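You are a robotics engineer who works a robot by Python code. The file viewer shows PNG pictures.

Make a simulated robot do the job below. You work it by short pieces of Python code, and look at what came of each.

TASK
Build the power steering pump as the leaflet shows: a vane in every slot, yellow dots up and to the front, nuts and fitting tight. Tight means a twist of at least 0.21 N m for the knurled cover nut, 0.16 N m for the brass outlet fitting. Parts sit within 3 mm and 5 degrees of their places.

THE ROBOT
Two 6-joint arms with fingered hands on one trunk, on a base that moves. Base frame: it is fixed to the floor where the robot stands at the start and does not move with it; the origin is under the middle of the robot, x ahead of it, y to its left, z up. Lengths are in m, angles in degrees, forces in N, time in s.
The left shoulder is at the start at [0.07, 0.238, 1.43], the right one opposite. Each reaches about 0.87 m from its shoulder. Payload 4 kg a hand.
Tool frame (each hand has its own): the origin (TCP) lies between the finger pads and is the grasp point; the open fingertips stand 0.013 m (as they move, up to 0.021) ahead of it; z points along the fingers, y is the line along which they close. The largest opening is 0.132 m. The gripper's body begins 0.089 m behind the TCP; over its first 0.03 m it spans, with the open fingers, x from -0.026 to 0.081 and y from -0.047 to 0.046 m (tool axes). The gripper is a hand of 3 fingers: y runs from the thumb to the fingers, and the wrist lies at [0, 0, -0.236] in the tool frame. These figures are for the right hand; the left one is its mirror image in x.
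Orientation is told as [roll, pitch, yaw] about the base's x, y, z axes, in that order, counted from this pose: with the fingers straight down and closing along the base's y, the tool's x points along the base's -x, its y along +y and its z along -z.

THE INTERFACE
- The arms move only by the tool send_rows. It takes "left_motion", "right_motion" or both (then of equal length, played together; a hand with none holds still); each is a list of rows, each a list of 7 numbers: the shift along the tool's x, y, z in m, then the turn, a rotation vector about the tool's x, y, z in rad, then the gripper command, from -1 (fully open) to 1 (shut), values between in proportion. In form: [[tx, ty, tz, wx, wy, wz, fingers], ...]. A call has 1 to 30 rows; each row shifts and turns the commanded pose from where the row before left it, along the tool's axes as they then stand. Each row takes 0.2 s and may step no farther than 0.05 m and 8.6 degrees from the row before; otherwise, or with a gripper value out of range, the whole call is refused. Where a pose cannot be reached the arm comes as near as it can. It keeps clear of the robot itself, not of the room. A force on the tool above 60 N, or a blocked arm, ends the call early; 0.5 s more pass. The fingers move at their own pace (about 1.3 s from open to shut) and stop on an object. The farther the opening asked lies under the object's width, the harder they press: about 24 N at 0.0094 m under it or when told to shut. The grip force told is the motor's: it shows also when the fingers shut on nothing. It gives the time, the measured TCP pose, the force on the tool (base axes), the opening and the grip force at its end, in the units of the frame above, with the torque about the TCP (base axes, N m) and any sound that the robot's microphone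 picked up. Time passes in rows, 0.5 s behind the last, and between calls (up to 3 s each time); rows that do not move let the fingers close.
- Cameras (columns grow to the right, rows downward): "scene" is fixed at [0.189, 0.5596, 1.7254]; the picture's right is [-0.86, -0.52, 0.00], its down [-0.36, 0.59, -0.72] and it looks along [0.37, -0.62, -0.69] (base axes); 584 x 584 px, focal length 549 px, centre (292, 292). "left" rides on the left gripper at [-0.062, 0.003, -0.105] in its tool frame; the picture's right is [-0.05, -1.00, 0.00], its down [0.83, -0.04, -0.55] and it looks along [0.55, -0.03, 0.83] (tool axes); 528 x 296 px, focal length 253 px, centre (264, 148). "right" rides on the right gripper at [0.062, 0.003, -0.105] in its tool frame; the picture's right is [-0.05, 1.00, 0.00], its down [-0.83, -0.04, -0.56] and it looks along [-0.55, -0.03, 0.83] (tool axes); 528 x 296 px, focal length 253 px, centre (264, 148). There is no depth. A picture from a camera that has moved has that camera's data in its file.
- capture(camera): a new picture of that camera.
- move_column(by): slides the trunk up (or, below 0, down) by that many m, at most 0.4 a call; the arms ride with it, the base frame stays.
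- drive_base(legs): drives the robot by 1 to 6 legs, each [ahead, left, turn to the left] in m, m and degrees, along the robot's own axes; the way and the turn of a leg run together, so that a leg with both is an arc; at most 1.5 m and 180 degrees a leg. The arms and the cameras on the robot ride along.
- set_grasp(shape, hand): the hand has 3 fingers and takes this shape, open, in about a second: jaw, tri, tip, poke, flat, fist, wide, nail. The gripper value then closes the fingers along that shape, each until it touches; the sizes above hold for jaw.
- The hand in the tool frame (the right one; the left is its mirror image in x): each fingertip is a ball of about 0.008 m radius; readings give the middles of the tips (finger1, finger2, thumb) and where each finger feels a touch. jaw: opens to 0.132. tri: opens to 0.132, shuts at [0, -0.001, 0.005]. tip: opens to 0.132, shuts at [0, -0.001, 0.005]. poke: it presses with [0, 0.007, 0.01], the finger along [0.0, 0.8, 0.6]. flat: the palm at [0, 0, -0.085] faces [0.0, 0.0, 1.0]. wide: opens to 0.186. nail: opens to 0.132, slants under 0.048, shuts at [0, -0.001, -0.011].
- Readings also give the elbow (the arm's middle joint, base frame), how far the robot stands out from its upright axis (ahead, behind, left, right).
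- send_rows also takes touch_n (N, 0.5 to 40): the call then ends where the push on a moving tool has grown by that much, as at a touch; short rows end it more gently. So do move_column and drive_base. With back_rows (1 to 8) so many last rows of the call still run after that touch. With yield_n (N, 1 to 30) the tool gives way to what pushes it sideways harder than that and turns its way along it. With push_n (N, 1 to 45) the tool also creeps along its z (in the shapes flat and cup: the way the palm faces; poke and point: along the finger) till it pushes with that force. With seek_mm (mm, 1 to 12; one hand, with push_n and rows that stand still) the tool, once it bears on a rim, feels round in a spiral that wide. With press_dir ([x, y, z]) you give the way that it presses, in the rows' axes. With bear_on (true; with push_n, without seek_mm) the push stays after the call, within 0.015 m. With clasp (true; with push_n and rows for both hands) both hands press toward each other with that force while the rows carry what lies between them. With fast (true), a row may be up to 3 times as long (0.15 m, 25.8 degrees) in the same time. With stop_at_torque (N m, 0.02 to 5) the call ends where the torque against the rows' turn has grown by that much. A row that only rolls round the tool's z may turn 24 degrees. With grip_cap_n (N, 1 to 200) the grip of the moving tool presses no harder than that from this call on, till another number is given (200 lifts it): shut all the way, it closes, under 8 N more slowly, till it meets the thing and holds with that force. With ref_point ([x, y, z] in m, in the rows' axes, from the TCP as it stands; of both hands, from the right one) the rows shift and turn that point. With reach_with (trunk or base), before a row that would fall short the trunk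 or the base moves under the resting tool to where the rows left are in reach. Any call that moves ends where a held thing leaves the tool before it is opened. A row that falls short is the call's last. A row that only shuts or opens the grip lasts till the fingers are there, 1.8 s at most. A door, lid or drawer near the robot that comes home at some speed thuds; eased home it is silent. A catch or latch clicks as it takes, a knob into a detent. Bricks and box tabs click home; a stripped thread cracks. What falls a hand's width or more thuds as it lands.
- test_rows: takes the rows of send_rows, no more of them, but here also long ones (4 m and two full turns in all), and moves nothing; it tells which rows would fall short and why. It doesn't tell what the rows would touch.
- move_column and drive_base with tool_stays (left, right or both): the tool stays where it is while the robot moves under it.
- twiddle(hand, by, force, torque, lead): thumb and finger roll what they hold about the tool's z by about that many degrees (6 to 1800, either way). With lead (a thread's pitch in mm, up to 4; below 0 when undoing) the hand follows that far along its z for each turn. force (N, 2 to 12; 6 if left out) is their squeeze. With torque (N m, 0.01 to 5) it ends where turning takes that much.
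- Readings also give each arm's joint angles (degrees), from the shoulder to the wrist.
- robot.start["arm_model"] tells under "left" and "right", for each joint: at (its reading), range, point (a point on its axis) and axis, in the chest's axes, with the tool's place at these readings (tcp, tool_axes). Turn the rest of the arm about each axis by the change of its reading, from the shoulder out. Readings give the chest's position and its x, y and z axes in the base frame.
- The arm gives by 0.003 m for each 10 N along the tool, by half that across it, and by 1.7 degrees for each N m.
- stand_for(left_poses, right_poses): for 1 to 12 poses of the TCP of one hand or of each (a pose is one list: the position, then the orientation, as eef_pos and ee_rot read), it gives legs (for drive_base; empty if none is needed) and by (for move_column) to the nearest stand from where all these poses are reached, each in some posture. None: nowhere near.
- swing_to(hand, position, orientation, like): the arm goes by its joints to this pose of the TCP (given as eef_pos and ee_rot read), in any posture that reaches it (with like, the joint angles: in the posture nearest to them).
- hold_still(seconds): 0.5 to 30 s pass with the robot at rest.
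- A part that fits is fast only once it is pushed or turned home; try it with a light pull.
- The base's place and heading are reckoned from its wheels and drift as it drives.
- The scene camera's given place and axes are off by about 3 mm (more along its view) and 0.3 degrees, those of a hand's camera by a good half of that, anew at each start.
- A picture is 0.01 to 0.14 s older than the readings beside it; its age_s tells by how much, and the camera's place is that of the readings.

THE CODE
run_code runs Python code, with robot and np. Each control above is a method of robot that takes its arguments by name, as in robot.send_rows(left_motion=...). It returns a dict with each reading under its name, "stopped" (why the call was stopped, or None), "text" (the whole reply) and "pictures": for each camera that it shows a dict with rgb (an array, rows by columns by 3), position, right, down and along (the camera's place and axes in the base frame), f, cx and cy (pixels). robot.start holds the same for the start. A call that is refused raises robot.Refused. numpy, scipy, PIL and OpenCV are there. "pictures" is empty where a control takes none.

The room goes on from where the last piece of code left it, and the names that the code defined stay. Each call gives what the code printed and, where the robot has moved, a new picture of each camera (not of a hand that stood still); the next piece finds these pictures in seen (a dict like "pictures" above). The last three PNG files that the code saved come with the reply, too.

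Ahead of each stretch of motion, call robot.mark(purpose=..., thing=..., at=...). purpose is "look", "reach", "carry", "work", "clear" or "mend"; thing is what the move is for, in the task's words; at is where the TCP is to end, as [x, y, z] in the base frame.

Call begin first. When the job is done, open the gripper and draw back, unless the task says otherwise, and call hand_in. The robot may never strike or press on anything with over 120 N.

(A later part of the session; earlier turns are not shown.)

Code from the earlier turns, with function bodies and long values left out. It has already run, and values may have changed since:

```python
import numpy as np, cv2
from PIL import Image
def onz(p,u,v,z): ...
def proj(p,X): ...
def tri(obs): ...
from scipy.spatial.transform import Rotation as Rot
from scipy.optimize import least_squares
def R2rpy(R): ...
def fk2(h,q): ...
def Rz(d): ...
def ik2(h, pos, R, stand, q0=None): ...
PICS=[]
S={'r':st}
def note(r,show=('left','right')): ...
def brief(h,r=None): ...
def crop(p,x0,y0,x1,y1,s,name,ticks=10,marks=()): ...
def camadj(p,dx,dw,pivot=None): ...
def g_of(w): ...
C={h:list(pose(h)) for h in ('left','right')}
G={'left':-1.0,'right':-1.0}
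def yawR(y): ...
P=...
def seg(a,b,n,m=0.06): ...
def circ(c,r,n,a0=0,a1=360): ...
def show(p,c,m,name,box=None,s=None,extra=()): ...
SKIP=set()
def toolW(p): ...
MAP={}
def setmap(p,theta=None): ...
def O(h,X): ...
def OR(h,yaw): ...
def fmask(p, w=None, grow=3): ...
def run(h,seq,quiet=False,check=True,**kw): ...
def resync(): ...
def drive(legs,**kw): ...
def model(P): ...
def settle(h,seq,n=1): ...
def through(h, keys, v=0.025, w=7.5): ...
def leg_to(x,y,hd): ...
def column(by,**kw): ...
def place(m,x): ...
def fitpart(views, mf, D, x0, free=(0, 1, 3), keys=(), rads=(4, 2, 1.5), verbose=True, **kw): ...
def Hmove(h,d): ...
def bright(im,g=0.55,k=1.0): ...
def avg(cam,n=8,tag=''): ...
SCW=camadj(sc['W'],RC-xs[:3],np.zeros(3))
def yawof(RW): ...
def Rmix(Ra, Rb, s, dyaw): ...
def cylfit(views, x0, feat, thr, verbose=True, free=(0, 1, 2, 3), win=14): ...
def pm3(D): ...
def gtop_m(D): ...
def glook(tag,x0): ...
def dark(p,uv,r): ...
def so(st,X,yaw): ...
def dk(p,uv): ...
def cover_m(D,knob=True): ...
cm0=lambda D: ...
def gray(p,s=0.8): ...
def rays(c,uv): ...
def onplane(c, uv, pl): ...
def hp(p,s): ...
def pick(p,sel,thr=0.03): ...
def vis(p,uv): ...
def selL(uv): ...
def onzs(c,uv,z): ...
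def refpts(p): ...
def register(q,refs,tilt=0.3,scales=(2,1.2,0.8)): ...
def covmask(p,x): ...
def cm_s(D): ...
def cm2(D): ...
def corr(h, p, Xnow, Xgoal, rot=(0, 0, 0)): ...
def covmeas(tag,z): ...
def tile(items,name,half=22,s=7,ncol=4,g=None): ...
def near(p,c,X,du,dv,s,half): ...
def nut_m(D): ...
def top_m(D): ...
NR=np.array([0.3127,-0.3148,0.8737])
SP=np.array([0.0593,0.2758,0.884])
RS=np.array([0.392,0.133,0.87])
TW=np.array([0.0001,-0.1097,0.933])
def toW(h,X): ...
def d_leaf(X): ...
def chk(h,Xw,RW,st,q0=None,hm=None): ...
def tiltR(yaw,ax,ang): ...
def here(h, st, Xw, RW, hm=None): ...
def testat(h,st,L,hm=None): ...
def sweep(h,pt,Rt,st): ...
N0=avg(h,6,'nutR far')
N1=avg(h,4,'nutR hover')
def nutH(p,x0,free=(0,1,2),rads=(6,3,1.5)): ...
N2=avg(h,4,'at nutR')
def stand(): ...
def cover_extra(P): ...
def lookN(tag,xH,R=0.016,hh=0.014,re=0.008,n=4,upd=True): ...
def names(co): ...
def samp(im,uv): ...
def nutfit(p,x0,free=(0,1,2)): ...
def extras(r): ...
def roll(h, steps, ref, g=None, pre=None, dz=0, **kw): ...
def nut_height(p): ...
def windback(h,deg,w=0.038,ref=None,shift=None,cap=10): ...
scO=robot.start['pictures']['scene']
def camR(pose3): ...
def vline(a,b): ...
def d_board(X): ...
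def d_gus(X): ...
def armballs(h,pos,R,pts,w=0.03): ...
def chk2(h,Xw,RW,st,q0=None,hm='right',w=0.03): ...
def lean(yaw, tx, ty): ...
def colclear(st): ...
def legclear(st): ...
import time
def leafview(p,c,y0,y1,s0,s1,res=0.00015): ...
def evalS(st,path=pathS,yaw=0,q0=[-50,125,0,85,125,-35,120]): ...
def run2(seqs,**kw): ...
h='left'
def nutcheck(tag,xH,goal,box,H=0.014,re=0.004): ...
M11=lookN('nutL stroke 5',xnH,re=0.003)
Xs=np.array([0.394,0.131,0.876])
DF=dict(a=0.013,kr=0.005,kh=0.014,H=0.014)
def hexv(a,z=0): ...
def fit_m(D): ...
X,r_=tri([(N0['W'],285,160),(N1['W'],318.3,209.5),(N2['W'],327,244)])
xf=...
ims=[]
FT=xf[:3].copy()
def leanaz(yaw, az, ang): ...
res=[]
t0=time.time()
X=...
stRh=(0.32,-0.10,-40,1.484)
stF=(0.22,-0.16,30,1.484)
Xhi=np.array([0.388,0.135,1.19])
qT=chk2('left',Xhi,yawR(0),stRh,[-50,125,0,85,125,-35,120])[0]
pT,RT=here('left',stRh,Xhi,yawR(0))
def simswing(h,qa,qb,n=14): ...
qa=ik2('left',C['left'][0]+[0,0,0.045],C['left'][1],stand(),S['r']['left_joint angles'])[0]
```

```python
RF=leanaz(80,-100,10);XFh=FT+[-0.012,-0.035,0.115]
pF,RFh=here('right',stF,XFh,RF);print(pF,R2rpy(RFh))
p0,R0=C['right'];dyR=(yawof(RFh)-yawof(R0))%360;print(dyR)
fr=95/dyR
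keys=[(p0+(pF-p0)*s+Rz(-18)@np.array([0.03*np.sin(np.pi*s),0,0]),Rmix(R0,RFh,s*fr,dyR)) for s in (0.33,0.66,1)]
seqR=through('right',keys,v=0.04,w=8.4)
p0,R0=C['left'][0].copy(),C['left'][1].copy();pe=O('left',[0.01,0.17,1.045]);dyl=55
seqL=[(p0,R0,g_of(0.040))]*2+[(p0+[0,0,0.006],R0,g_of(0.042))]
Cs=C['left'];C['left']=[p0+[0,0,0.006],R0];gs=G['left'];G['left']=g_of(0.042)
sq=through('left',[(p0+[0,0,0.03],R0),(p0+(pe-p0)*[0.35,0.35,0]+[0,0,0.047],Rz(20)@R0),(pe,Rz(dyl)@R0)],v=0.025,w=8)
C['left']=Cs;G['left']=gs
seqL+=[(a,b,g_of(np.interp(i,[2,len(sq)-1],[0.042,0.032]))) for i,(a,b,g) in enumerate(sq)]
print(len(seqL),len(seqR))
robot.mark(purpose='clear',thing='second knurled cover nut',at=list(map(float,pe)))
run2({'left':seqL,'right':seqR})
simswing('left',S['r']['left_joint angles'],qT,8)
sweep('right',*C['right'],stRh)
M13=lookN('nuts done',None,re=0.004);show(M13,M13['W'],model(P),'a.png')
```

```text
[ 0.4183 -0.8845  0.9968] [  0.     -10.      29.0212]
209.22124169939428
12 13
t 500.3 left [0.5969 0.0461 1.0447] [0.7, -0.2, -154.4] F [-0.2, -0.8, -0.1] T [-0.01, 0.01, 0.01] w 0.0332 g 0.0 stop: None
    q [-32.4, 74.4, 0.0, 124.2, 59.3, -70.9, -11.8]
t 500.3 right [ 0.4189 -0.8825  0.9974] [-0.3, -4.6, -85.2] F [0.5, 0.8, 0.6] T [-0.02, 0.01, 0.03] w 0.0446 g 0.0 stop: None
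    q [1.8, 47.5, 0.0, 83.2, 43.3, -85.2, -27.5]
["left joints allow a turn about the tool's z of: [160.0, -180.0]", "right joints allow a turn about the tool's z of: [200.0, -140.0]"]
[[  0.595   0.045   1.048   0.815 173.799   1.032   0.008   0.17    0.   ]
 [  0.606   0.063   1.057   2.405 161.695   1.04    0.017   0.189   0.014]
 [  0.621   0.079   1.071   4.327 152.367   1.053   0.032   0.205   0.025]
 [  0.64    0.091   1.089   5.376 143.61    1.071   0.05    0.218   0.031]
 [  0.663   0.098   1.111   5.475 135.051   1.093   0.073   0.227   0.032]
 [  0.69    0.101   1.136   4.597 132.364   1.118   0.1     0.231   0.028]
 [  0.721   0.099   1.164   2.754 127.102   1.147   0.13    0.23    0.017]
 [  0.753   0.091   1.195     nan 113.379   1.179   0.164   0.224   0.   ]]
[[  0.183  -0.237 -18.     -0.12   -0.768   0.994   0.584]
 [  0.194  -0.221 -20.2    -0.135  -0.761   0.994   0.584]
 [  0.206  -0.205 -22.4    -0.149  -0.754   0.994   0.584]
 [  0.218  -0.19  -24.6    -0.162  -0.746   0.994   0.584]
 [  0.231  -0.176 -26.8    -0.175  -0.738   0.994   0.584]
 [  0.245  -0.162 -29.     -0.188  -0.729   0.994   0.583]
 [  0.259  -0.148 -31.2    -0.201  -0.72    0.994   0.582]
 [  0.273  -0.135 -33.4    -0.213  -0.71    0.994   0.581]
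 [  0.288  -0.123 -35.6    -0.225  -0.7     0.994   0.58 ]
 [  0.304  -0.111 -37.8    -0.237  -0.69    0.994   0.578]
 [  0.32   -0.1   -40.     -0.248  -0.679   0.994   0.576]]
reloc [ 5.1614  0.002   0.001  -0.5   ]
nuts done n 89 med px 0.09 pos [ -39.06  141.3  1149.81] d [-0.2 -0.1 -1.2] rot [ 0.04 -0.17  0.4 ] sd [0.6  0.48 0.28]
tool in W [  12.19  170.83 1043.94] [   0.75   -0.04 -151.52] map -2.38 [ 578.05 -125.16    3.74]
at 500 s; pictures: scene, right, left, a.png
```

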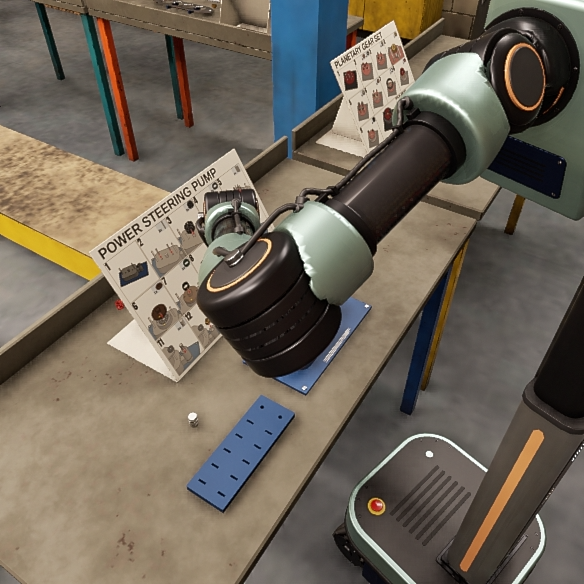

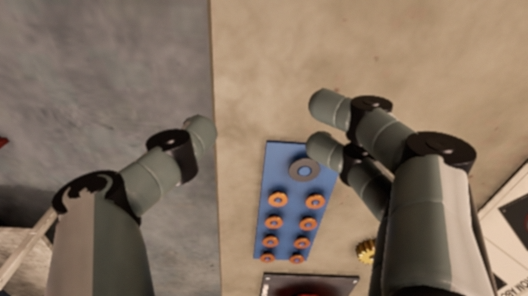

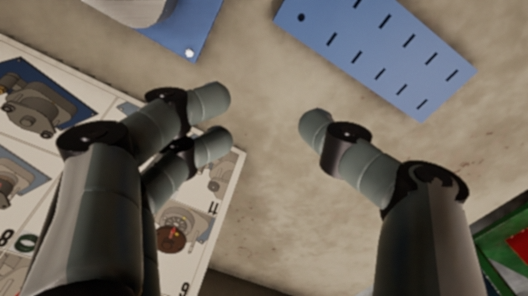

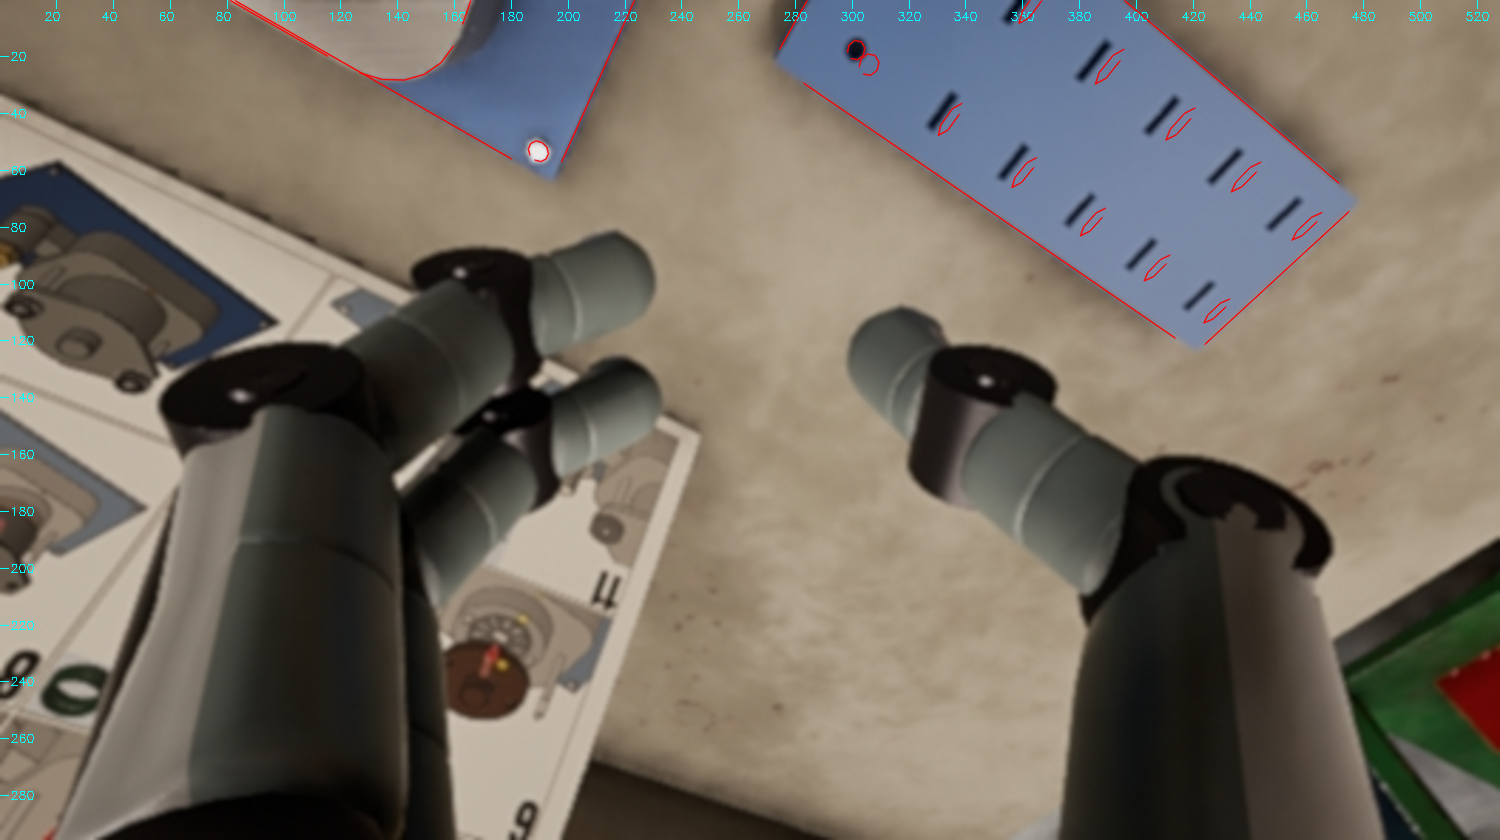

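```python
MAP['right']=MAP['left']
stR=(0.31,-0.06,-45,1.26);stRh=(0.31,-0.06,-45,1.484)
print(evalS(stR,[Xs,Xs+[0,0,0.04]]).round(0),colclear(stR),legclear(stR))
qT=chk2('left',Xhi,yawR(0),stRh,[-50,125,0,85,125,-35,120])[0];print(qT.round(1))
pT,RT=here('left',stRh,Xhi,yawR(0));print(pT,R2rpy(RT))
simswing('left',S['r']['left_joint angles'],qT,8)
sweep('right',*C['right'],stRh)
def sweepq(h,q,st):
    bx,by,bh=S['r']['robot x, y, heading'];cz=S['r']['chest position'][2];lg=leg_to(*st[:3]);x0,R0,pts0,ax=fk2(h,np.array(q,float));out=[]
    for s in np.linspace(0,1,11):
        t=np.radians(lg[2])*s;d=np.array(lg[:2])*s
        if abs(t)>1e-4: d=np.array([[np.sin(t),-(1-np.cos(t))],[1-np.cos(t),np.sin(t)]])/t@d
        b=Rz(bh)@np.r_[d,0]+[bx,by,cz];hd=bh+np.degrees(t);A=Rz(hd);B=armballs(h,A@x0+b,A@R0,pts0@A.T+b);X=toW('left',B[:,:3])
        out.append(np.r_[b[:2],hd,toW('left',A@x0+b),(d_leaf(X)-B[:,3]).min(),colclear((b[0],b[1],hd))/1000,legclear((b[0],b[1],hd))/1000])
    print(np.round(out,3))
sweepq('left',qT,stRh)
```

```text
[[ 15.  33.  11.  50. -51. 126.   0.  93. 122. -38. 137.]
 [ 25.  48.  14.  60. -41. 122.   0.  96. 116. -46. 140.]] 51.732825665147644 186.73913823294922
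[-28.1 114.4   0.  100.2 109.  -58.3 143.5]
[0.7476 0.1114 1.1957] [ 0.      0.     24.6232]
[[  0.595   0.045   1.048   0.815 171.503   1.031   0.01    0.171   0.   ]
 [  0.608   0.063   1.057   1.89  157.21    1.04    0.022   0.189   0.012]
 [  0.624   0.079   1.071   3.486 146.854   1.053   0.038   0.206   0.021]
 [  0.644   0.092   1.089   4.377 137.658   1.07    0.056   0.22    0.026]
 [  0.666   0.102   1.11    4.49  131.244   1.091   0.078   0.231   0.027]
 [  0.691   0.109   1.135   3.796 129.738   1.117   0.103   0.238   0.023]
 [  0.718   0.112   1.164   2.29  131.544   1.147   0.13    0.243   0.014]
 [  0.747   0.111   1.196     nan 115.895   1.179   0.159   0.243   0.   ]]
[[  0.183  -0.237 -18.     -0.128  -0.765   0.993   0.585]
 [  0.192  -0.216 -20.7    -0.151  -0.757   0.993   0.588]
 [  0.201  -0.197 -23.4    -0.172  -0.747   0.993   0.59 ]
 [  0.212  -0.178 -26.1    -0.194  -0.736   0.993   0.592]
 [  0.223  -0.159 -28.8    -0.215  -0.724   0.993   0.594]
 [  0.236  -0.141 -31.5    -0.235  -0.711   0.993   0.596]
 [  0.249  -0.123 -34.2    -0.255  -0.697   0.993   0.597]
 [  0.263  -0.106 -36.9    -0.274  -0.682   0.993   0.598]
 [  0.278  -0.09  -39.6    -0.292  -0.667   0.993   0.598]
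 [  0.294  -0.075 -42.3    -0.31   -0.65    0.993   0.598]
 [  0.31   -0.06  -45.     -0.326  -0.633   0.993   0.598]]
[[  0.183  -0.237 -18.      0.16    0.243   1.192   0.115   0.233   0.092]
 [  0.192  -0.216 -20.7     0.184   0.238   1.192   0.094   0.219   0.106]
 [  0.201  -0.197 -23.4     0.209   0.231   1.192   0.074   0.204   0.12 ]
 [  0.212  -0.178 -26.1     0.233   0.222   1.192   0.057   0.188   0.133]
 [  0.223  -0.159 -28.8     0.257   0.213   1.192   0.045   0.171   0.147]
 [  0.236  -0.141 -31.5     0.28    0.203   1.192   0.039   0.153   0.16 ]
 [  0.249  -0.123 -34.2     0.303   0.191   1.192   0.039   0.134   0.173]
 [  0.263  -0.106 -36.9     0.325   0.179   1.192   0.045   0.115   0.186]
 [  0.278  -0.09  -39.6     0.347   0.165   1.192   0.057   0.094   0.199]
 [  0.294  -0.075 -42.3     0.368   0.151   1.192   0.073   0.073   0.212]
 [  0.31   -0.06  -45.      0.388   0.135   1.192   0.091   0.052   0.187]]
at 500 s; pictures: none, as the robot has not moved
```

```python
robot.mark(purpose='reach',thing='red spring',at=list(map(float,O('left',Xs))))
r=note(robot.swing_to(hand='left',position=[float(a) for a in pT],orientation=[float(a) for a in R2rpy(RT)],like=[float(a) for a in qT]))
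resync();brief('left');print(r['left_joint angles'],r['left_elbow'],r['chest position'],extras(r))
```

```text
t 505.1 left [0.7472 0.1108 1.1956] [-0.1, 0.4, 24.6] F [-0.4, 0.1, 0.6] T [-0.02, -0.03, -0.03] w 0.0332 g 0.1 stop: None
[-26.1, 112.5, 0.0, 100.9, 107.4, -60.1, 144.0] [0.4897, 0.224, 1.5839] [0.1841, -0.2374, 1.4856] []
at 505 s; pictures: scene, left
```

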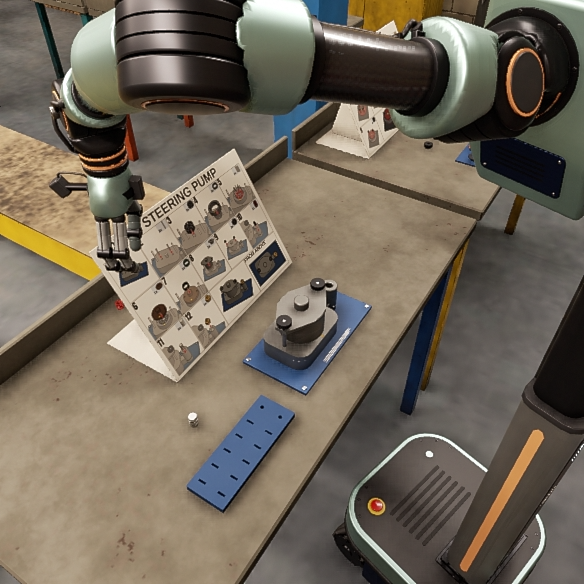

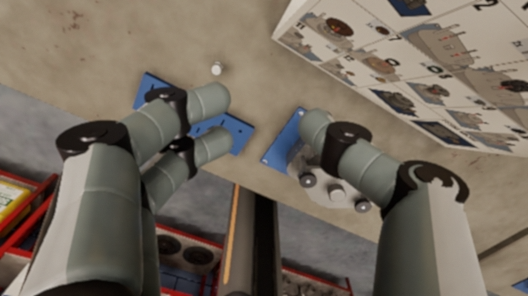

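```python
drive([leg_to(*stR[:3])])
Q0=avg(h,6,'red far');fmask(Q0);c=Q0['W']
mk=[proj(c,circ(RS,0.007,24,0,359)[0]),proj(c,np.linspace([0.2865,0.222,1.134],[0.2865,0.0,1.134],10)),proj(c,np.linspace([0.2865,0.222,1.134],[0.146,0.222,0.86],10)),proj(c,np.array([[0.146,0.222,0.863],[0.338,0.222,0.863],[0.338,0,0.863]])),proj(c,np.linspace([0.431,0.4,0.86],[0.431,-0.1,0.86],10)),proj(c,np.linspace([0.431,0.4,0.925],[0.431,-0.1,0.925],10))]
crop(Q0,0,0,528,296,2.8,'a.png',ticks=20,marks=mk)
```

```text
base [0.3166, -0.0526, -46.0] chest [0.3173, -0.0554, 1.4849] stop None
t 507.5 left [ 0.9795 -0.0116  1.1949] [0.0, 0.1, -3.4] F [-0.1, 0.2, -0.8] T [-0.02, -0.03, 0.0] w 0.0332 g 0.0 stop: None
t 507.5 right [ 0.2237 -0.7354  0.9987] [0.0, -4.5, -113.2] F [-0.6, 0.1, 0.0] T [0.02, 0.04, 0.0] w 0.0446 g 0.0 stop: None
at 507 s; pictures: scene, right, left, a.png
```

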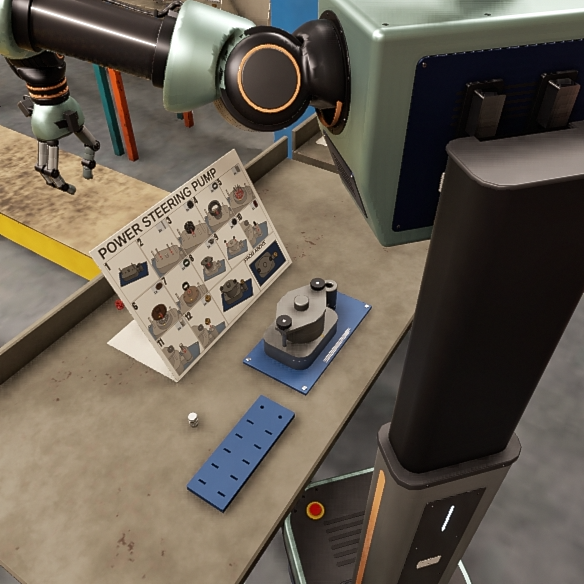

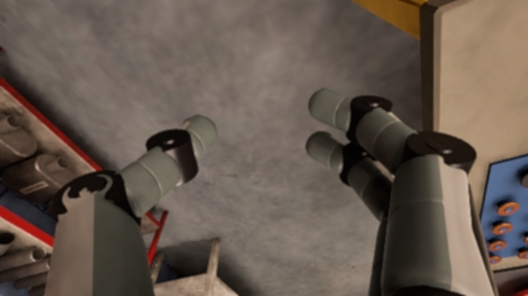

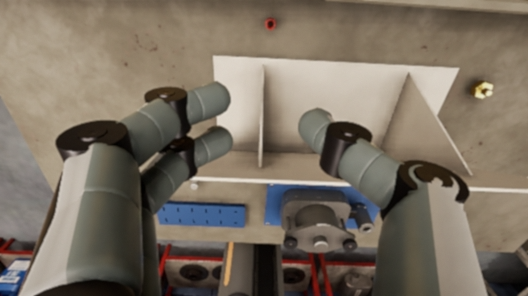

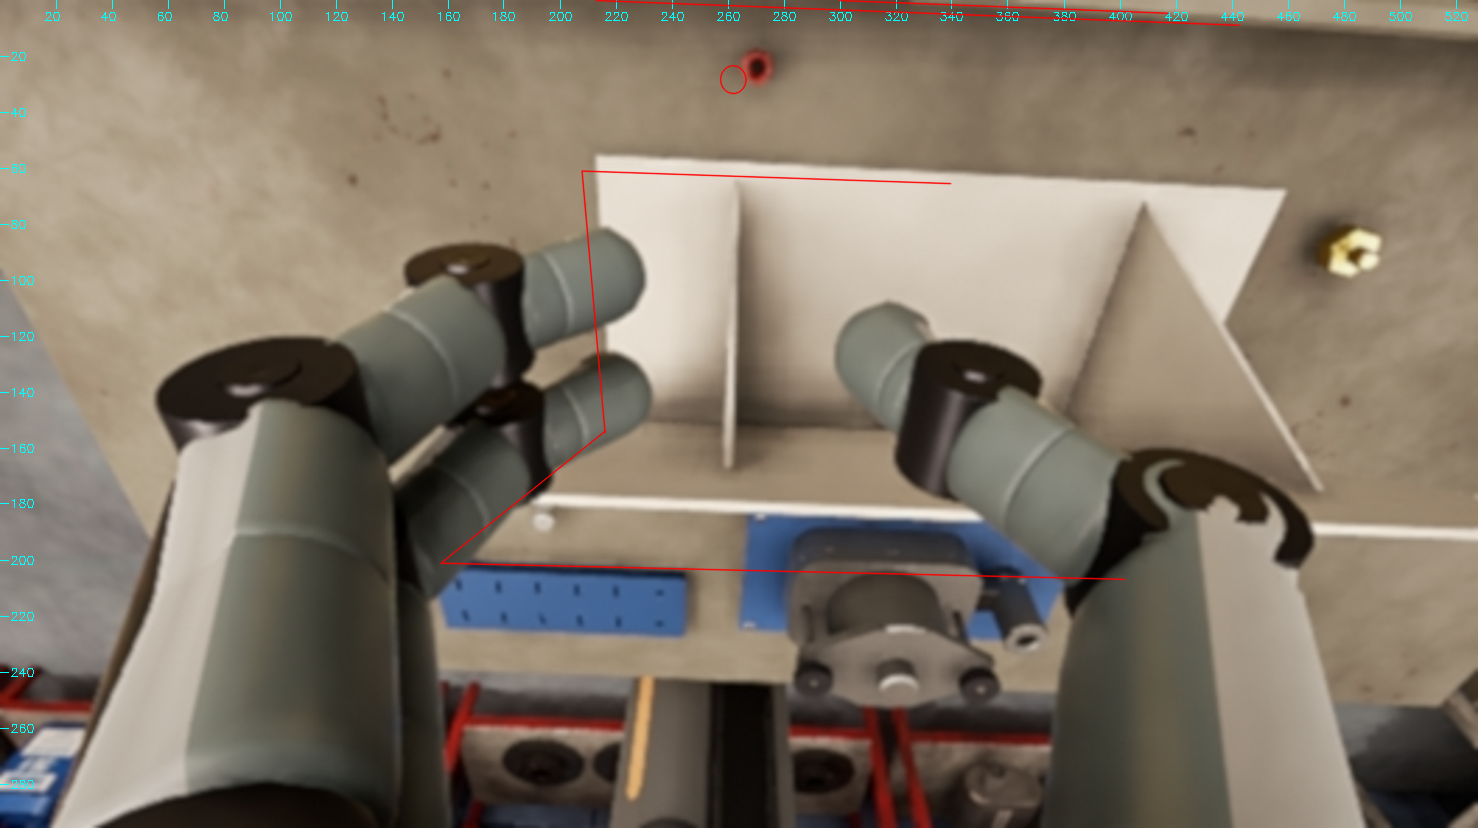

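```python
def pnp(p,X,uv,tilt=0.4):
    c0=p['W'];X=np.array(X);uv=np.array(uv)
    def f(z):
        cc=camadj(c0,z[:3]*1e-3,z[3:]*3e-3);return np.r_[(proj(cc,X)-uv).ravel()/0.5,z[3:]*3e-3/np.radians([tilt,tilt,1.5]),z[:3]/[15,15,3]]
    s=least_squares(f,np.zeros(6));p['W']=camadj(c0,s.x[:3]*1e-3,s.x[3:]*3e-3);print('pnp d',s.x[:3].round(1),'rot',np.degrees(s.x[3:]*3e-3).round(2),'res',(proj(p['W'],X)-uv).round(1).tolist())
pnp(Q0,[[0.338,0.2225,0.863],[0.338,-0.1954,0.863],[FT[0],FT[1],0.8905],[0,0.0631,0.979],[0,-0.0607,0.979],TW,[P['tx0'],P['ty0'],0.872],SP,[P['px0']+P['scin'],P['py1']-P['scin'],P['scz']]],[(212.8,55),(459.3,67.5),(488,92),(290.5,242.5),(350.5,245),(366.3,228.3),(244.5,227),(194,186),(267.5,223)])
Q0['skip']=set(SKIP);c=Q0['W'];setmap(Q0)
# top edge of the leaflet: plane through each camera and the edge's image
def plane(c,a,b):
    d=rays(c,np.array([a,b],float));n=np.cross(d[0],d[1]);n/=np.linalg.norm(n);return n,n@c['position']
for nm,e1 in (('back edge',((195,176.3),(500,186.2))),('front edge',((195,180),(500,190.2)))):
  for nm2,e2 in (('scene',((89.5,251.5),(234.7,148.5))),):
    n1,k1=plane(c,*e1);n2,k2=plane(SCW,*e2)
    print(nm,[np.linalg.solve([n1,n2,[0,1,0]],[k1,k2,y]).round(4) for y in (0.22,0,-0.19)])
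print('gusset',onz(c,263.7,64,0.863),'spring',onz(c,270.3,24,0.876),onz(SCW,118.7,302.5,0.876))
print(tri([(c,270.3,24),(SCW,118.7,302.6)]))
crop(Q0,230,0,330,80,12,'a.png');crop(Q0,170,150,400,260,6,'b.png')
```

```text
pnp d [-5.1  9.5  1.1] rot [0.14 0.57 1.15] res [[-0.5, -0.9], [-0.9, 0.3], [0.2, 0.4], [0.3, 0.9], [0.0, 0.5], [0.3, -0.3], [0.5, -0.2], [0.1, -0.2], [0.5, -0.4]]
tool in W [ 390.33  138.63 1192.88] [0.13 0.68 0.13] map -3.53 [ 581.38 -125.96    2.02]
back edge [array([0.2971, 0.22  , 1.1235]), array([0.2992, 0.    , 1.1226]), array([ 0.3011, -0.19  ,  1.1218])]
front edge [array([0.2947, 0.22  , 1.1256]), array([0.2965, 0.    , 1.1249]), array([ 0.2982, -0.19  ,  1.1243])]
gusset [0.3264 0.1365 0.863 ] spring [0.3902 0.1298 0.876 ] [0.3921 0.133  0.876 ]
(array([0.3911, 0.1315, 0.876 ]), [array([-1.1, -0.7]), array([ 0.9, -0.3])])
at 507 s; pictures: a.png, b.png
```

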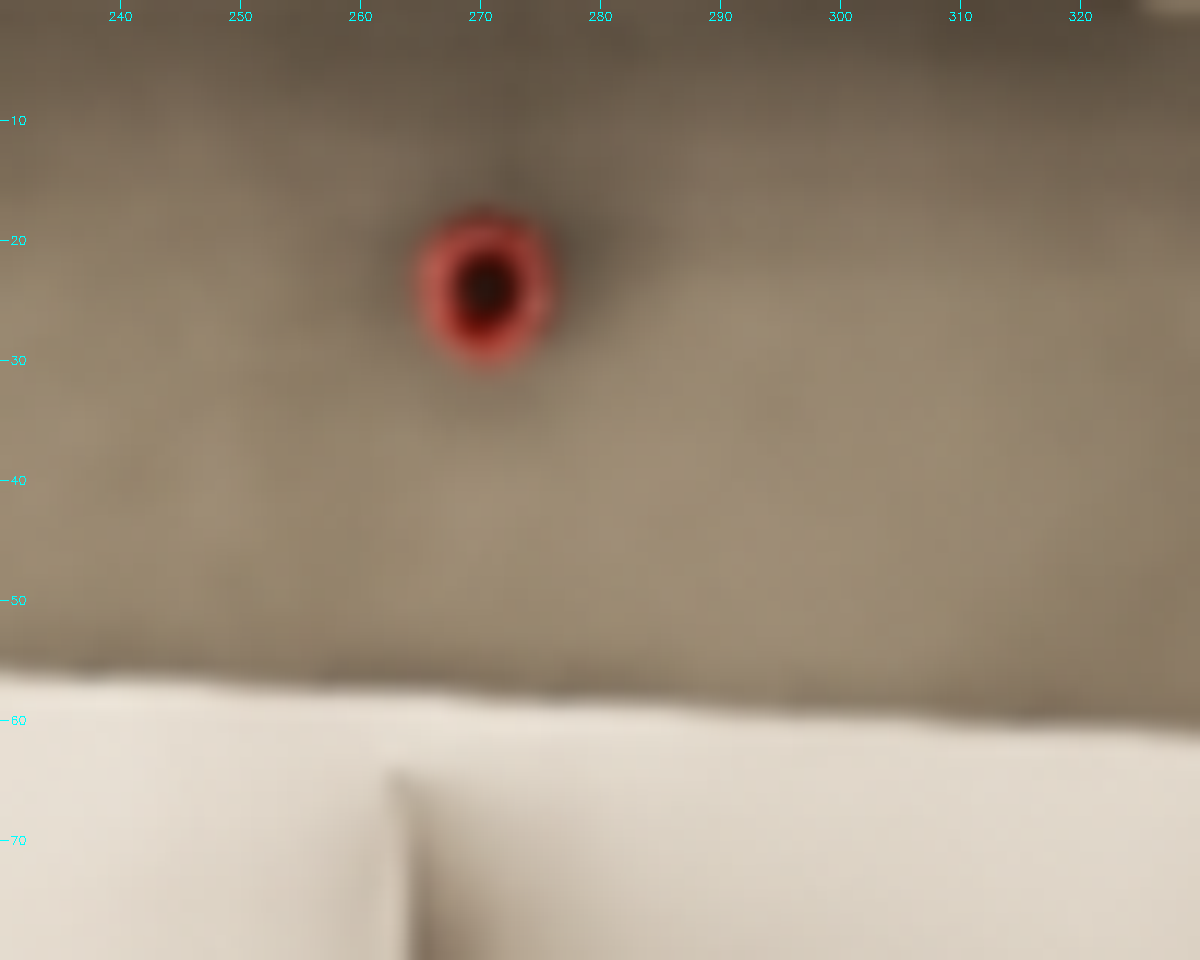

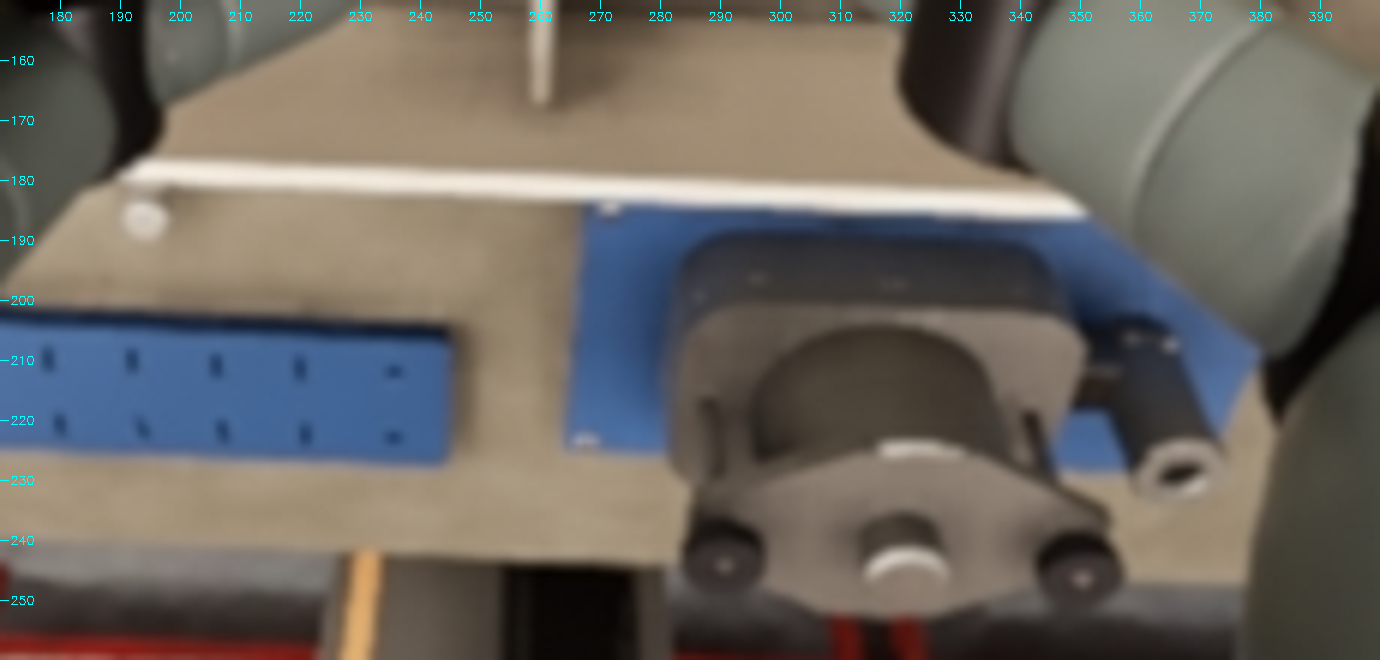

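```python
def d_leaf(X):
    o=np.array([0.146,-0.197,0.86]);e2=np.array([0.1525,0,0.264]);L2=np.linalg.norm(e2);e2=e2/L2;q=X-o
    a=np.clip(q[:,1],0,0.42);b=np.clip(q@e2,0,L2);return np.linalg.norm(q-a[:,None]*[0,1,0]-b[:,None]*e2,axis=1)-0.003
MAP['right']=MAP['left'];RS=np.array([0.3905,0.1305,0.876]);s0=stand();qn=S['r']['left_joint angles']
print(ik2('left',*C['left'],s0,qn)[0].round(1),qn,colclear(s0))
for cz,X in [(s0[3]-d,np.r_[toW(h,C[h][0])[:2],1.193-d]) for d in (0,0.05,0.1,0.15,0.2,0.225)]+[(cz,np.array([0.3905,0.1275,z])) for cz in (1.25,1.26,1.27,1.28) for z in (0.905,0.876)]:
    q,e,mg,dl,db,dg=chk2('left',X,yawR(0),(*s0[:3],cz),qn,hm='left');print(round(cz,3),X.round(3),q.round(0),round(e,1),'mg',round(mg),'leaf',round(dl),'board',round(db),'gusset',round(dg))
print('right hand W',toW('left',C['right'][0]))
```

```text
[-28.1 114.3   0.   99.6 109.3 -58.5 142.8] [-26.0, 112.5, 0.0, 101.1, 106.8, -60.2, 144.5] 51.45919736230006
1.485 [0.39  0.139 1.193] [-28. 114.   0. 100. 109. -59. 143.] 0.0 mg 33 leaf 91 board 256 gusset 132
1.435 [0.39  0.139 1.143] [-28. 114.   0. 100. 109. -59. 143.] 0.0 mg 33 leaf 70 board 207 gusset 118
1.385 [0.39  0.139 1.093] [-28. 114.   0. 100. 109. -59. 143.] 0.0 mg 33 leaf 65 board 157 gusset 105
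1.335 [0.39  0.139 1.043] [-28. 114.   0. 100. 109. -59. 143.] 0.0 mg 33 leaf 49 board 108 gusset 92
1.285 [0.39  0.139 0.993] [-28. 114.   0. 100. 109. -59. 143.] 0.0 mg 33 leaf 45 board 61 gusset 79
1.26 [0.39  0.139 0.968] [-28. 114.   0. 100. 109. -59. 143.] 0.0 mg 33 leaf 45 board 39 gusset 72
1.25 [0.39  0.128 0.905] [-42. 123.   0.  97. 117. -44. 141.] 0.0 mg 24 leaf 34 board 17 gusset 53
1.25 [0.39  0.128 0.876] [-49. 126.   0.  95. 121. -39. 139.] 0.0 mg 17 leaf 27 board 15 gusset 46
1.26 [0.39  0.128 0.905] [-44. 124.   0.  96. 118. -42. 140.] 0.0 mg 22 leaf 34 board 17 gusset 53
1.26 [0.39  0.128 0.876] [-51. 127.   0.  94. 122. -37. 138.] 0.0 mg 15 leaf 29 board 15 gusset 46
1.27 [0.39  0.128 0.905] [-47. 125.   0.  96. 119. -40. 140.] 0.0 mg 19 leaf 34 board 17 gusset 53
1.27 [0.39  0.128 0.876] [-53. 128.   0.  93. 124. -35. 137.] 0.0 mg 13 leaf 30 board 15 gusset 46
1.28 [0.39  0.128 0.905] [-49. 126.   0.  95. 121. -38. 139.] 0.0 mg 17 leaf 34 board 17 gusset 53
1.28 [0.39  0.128 0.876] [-56. 129.   0.  92. 126. -33. 136.] 0.0 mg 10 leaf 31 board 15 gusset 46
right hand W [-0.3195 -0.6303  0.9967]
at 507 s; pictures: none, as the robot has not moved
```

```python
column(-0.215)
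brief('left');brief('right')
Q1=avg(h,4,'red mid');fmask(Q1);c=Q1['W']
crop(Q1,0,0,528,296,2.8,'a.png',ticks=20,marks=[proj(c,circ(RS,0.007,24,0,359)[0]),proj(c,np.array([[0.146,0.222,0.863],[0.338,0.222,0.863],[0.338,0,0.863]]))])
```

```text
chest [0.3165, -0.0549, 1.2718] [-0.716, 0.224] stop None
    left [ 0.9778 -0.0138  0.9819] [-1.7 -2.2  2. ]
    right [ 0.2201 -0.7373  0.7837] [-3.6 -1.9 -0. ]
t 510.7 left [ 0.9778 -0.0138  0.9819] [0.0, 0.0, -3.4] F [-0.2, 0.3, -0.4] T [0.0, 0.01, 0.02] w 0.0332 g 0.1 stop: None
t 510.7 right [ 0.2201 -0.7373  0.7837] [0.0, -4.4, -113.2] F [-0.9, 0.2, -0.8] T [0.02, 0.01, -0.02] w 0.0446 g 0.0 stop: None
at 511 s; pictures: scene, right, left, a.png
```

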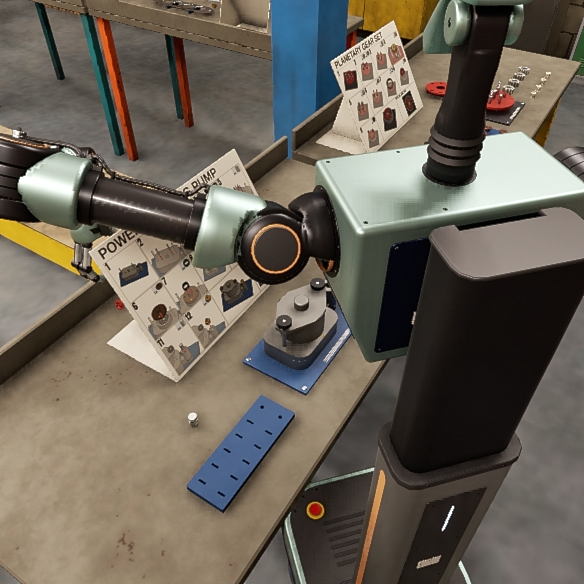

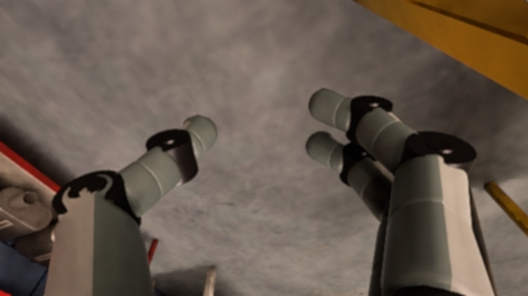

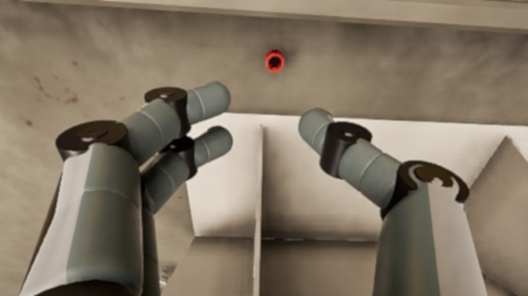

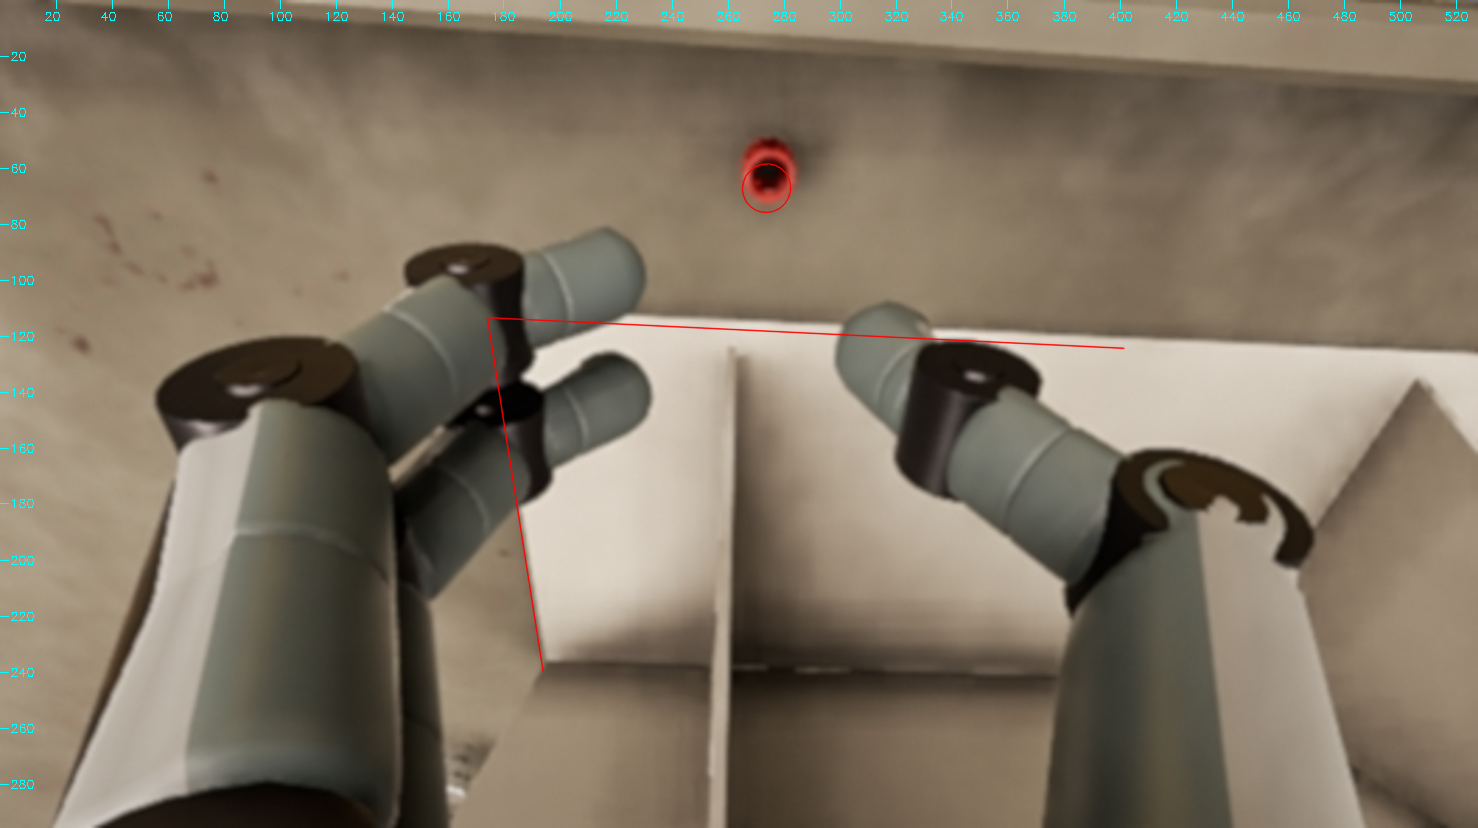

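```python
redf=lambda p:(lambda a:(a[...,0]-a[...,1])/(a[...,0]+a[...,1]+0.08)).__call__(np.array(p['rgb'],np.float32)/255)
xr=cylfit([(Q1,Q1['W'])],[0.3925,0.13,0.007,0.877],redf,0.27)
aim=np.array([xr[0],xr[1]-0.003,0.904])
seq=through(h,[(O(h,aim+[-0.001,0.002,0.03]),OR(h,0)),(O(h,aim),OR(h,0))],v=0.02)
seq=[(a,b,g_of(0.028)) for a,b,g in seq]
run(h,settle(h,seq))
Q2=avg(h,6,'red hover');fmask(Q2);c=Q2['W']
xr=cylfit([(Q2,c)],xr,redf,0.27,win=20)
tpq=toolW(Q2)[0];print('spring in H',(xr[:2]-tpq[:2])*1000,tpq)
crop(Q2,200,50,330,170,9,'a.png',marks=[proj(c,circ((xr[0],xr[1],xr[3]),xr[2],24,0,359)[0]),proj(c,circ((xr[0],xr[1],0.86),xr[2],24,0,359)[0])])
```

```text
cyl [393.13 129.65   7.95 871.65] rms px 0.16
t 512.0 left [ 0.9811 -0.025   0.9064] [0.1, 0.0, -3.5] F [0.0, 0.8, 0.5] T [0.02, 0.01, -0.04] w 0.0292 g 0.1 stop: None
   meas-cmd mm [-0.5 -1.3  0.4] deg [ 0.1  -0.01  0.03] q [-46.4, 124.6, 0.0, 96.0, 118.8, -40.4, 140.3]
cyl [391.87 129.7    7.55 875.5 ] rms px 0.11
spring in H [-1.255   3.0504] [0.3931 0.1266 0.904 ]
at 512 s; pictures: scene, left, a.png
```

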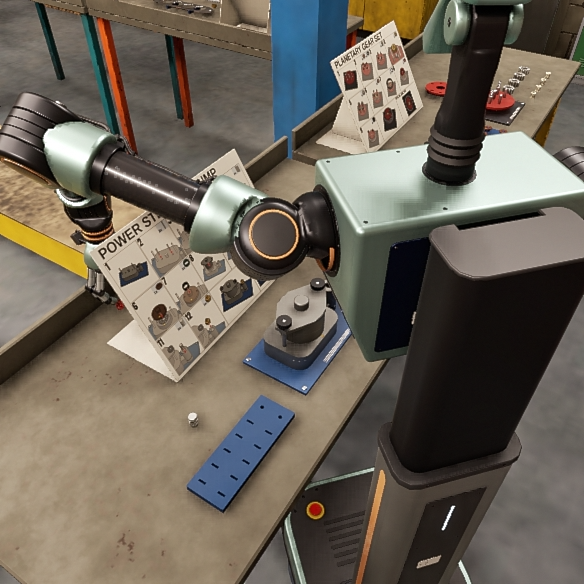

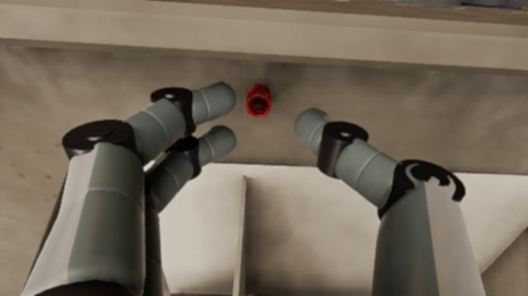

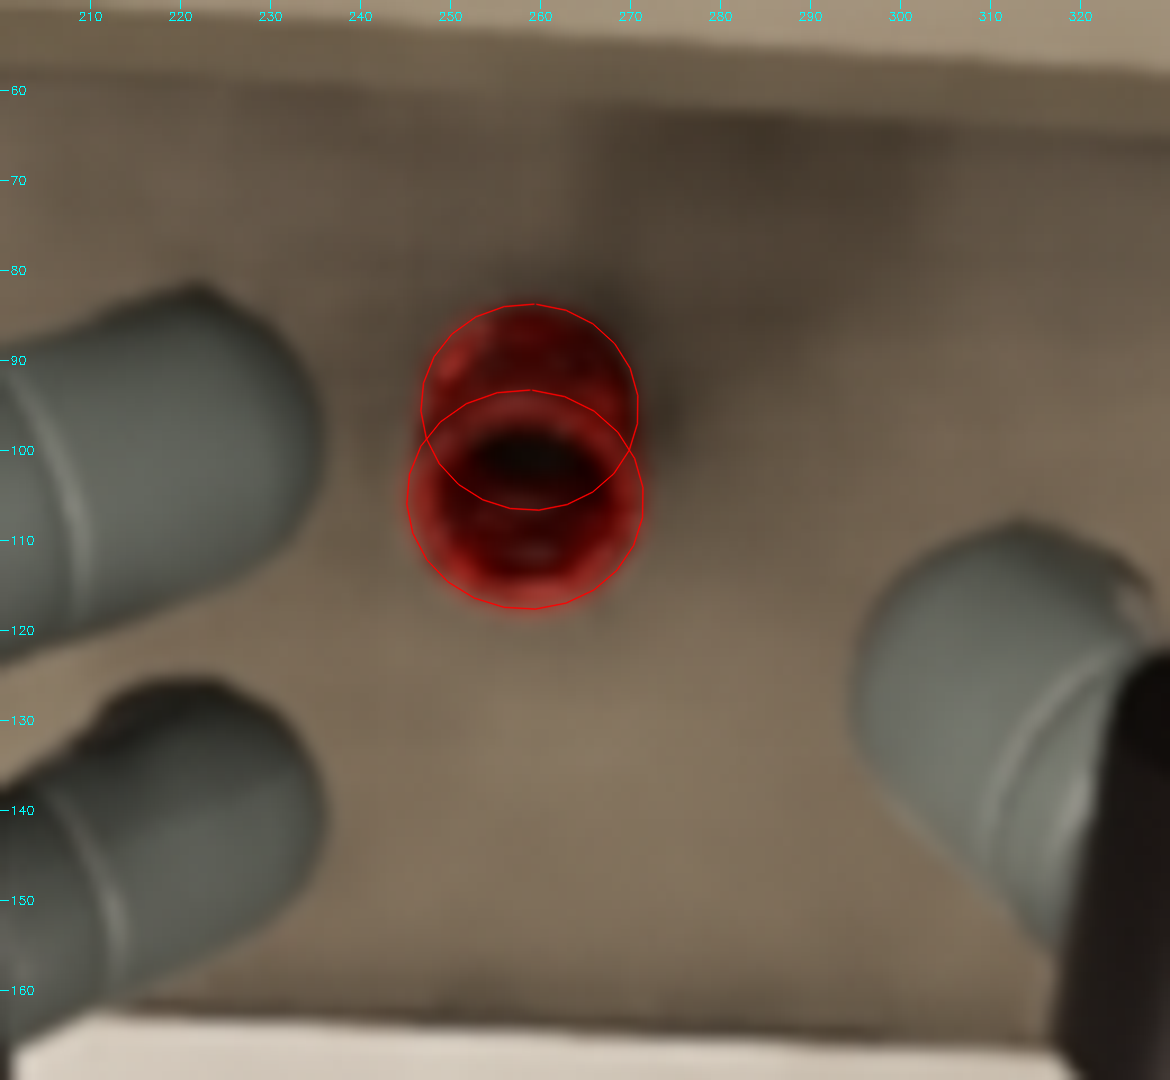

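```python
R0=C[h][1];pt=Hmove(h,[-0.0011,0.0002,-0.0292])
run(h,[(pt+[0,0,0.02],R0,g_of(0.028)),(pt+[0,0,0.011],R0,g_of(0.028))],quiet=True)
run(h,[(pt+[0,0,0.006],R0,g_of(0.028)),(pt+[0,0,0.002],R0,g_of(0.028)),(pt,R0,g_of(0.028))],touch_n=2.5)
Q3=avg(h,6,'at red');fmask(Q3);c=Q3['W']
xr3=cylfit([(Q3,c)],xr,redf,0.27,win=20)
tpq=toolW(Q3)[0];print('spring in H',(xr3[:2]-tpq[:2])*1000,tpq)
crop(Q3,200,50,330,170,9,'a.png',marks=[proj(c,circ((xr3[0],xr3[1],xr3[3]),xr3[2],24,0,359)[0]),proj(c,circ((xr3[0],xr3[1],0.86),xr3[2],24,0,359)[0])])
```

```text
t 513.8 left [ 0.978  -0.024   0.8771] [0.1, 0.1, -3.4] F [0.1, -0.1, -0.5] T [0.0, -0.02, 0.01] w 0.0292 g 0.0 stop: None
   meas-cmd mm [-2.5 -0.5  0.3] deg [0.11 0.09 0.13] q [-52.9, 127.4, 0.0, 94.2, 122.5, -34.7, 138.6]
cyl [393.14 129.45   8.07 875.25] rms px 0.26
spring in H [1.1066 2.5992] [0.392  0.1268 0.8748]
at 514 s; pictures: scene, left, a.png
```

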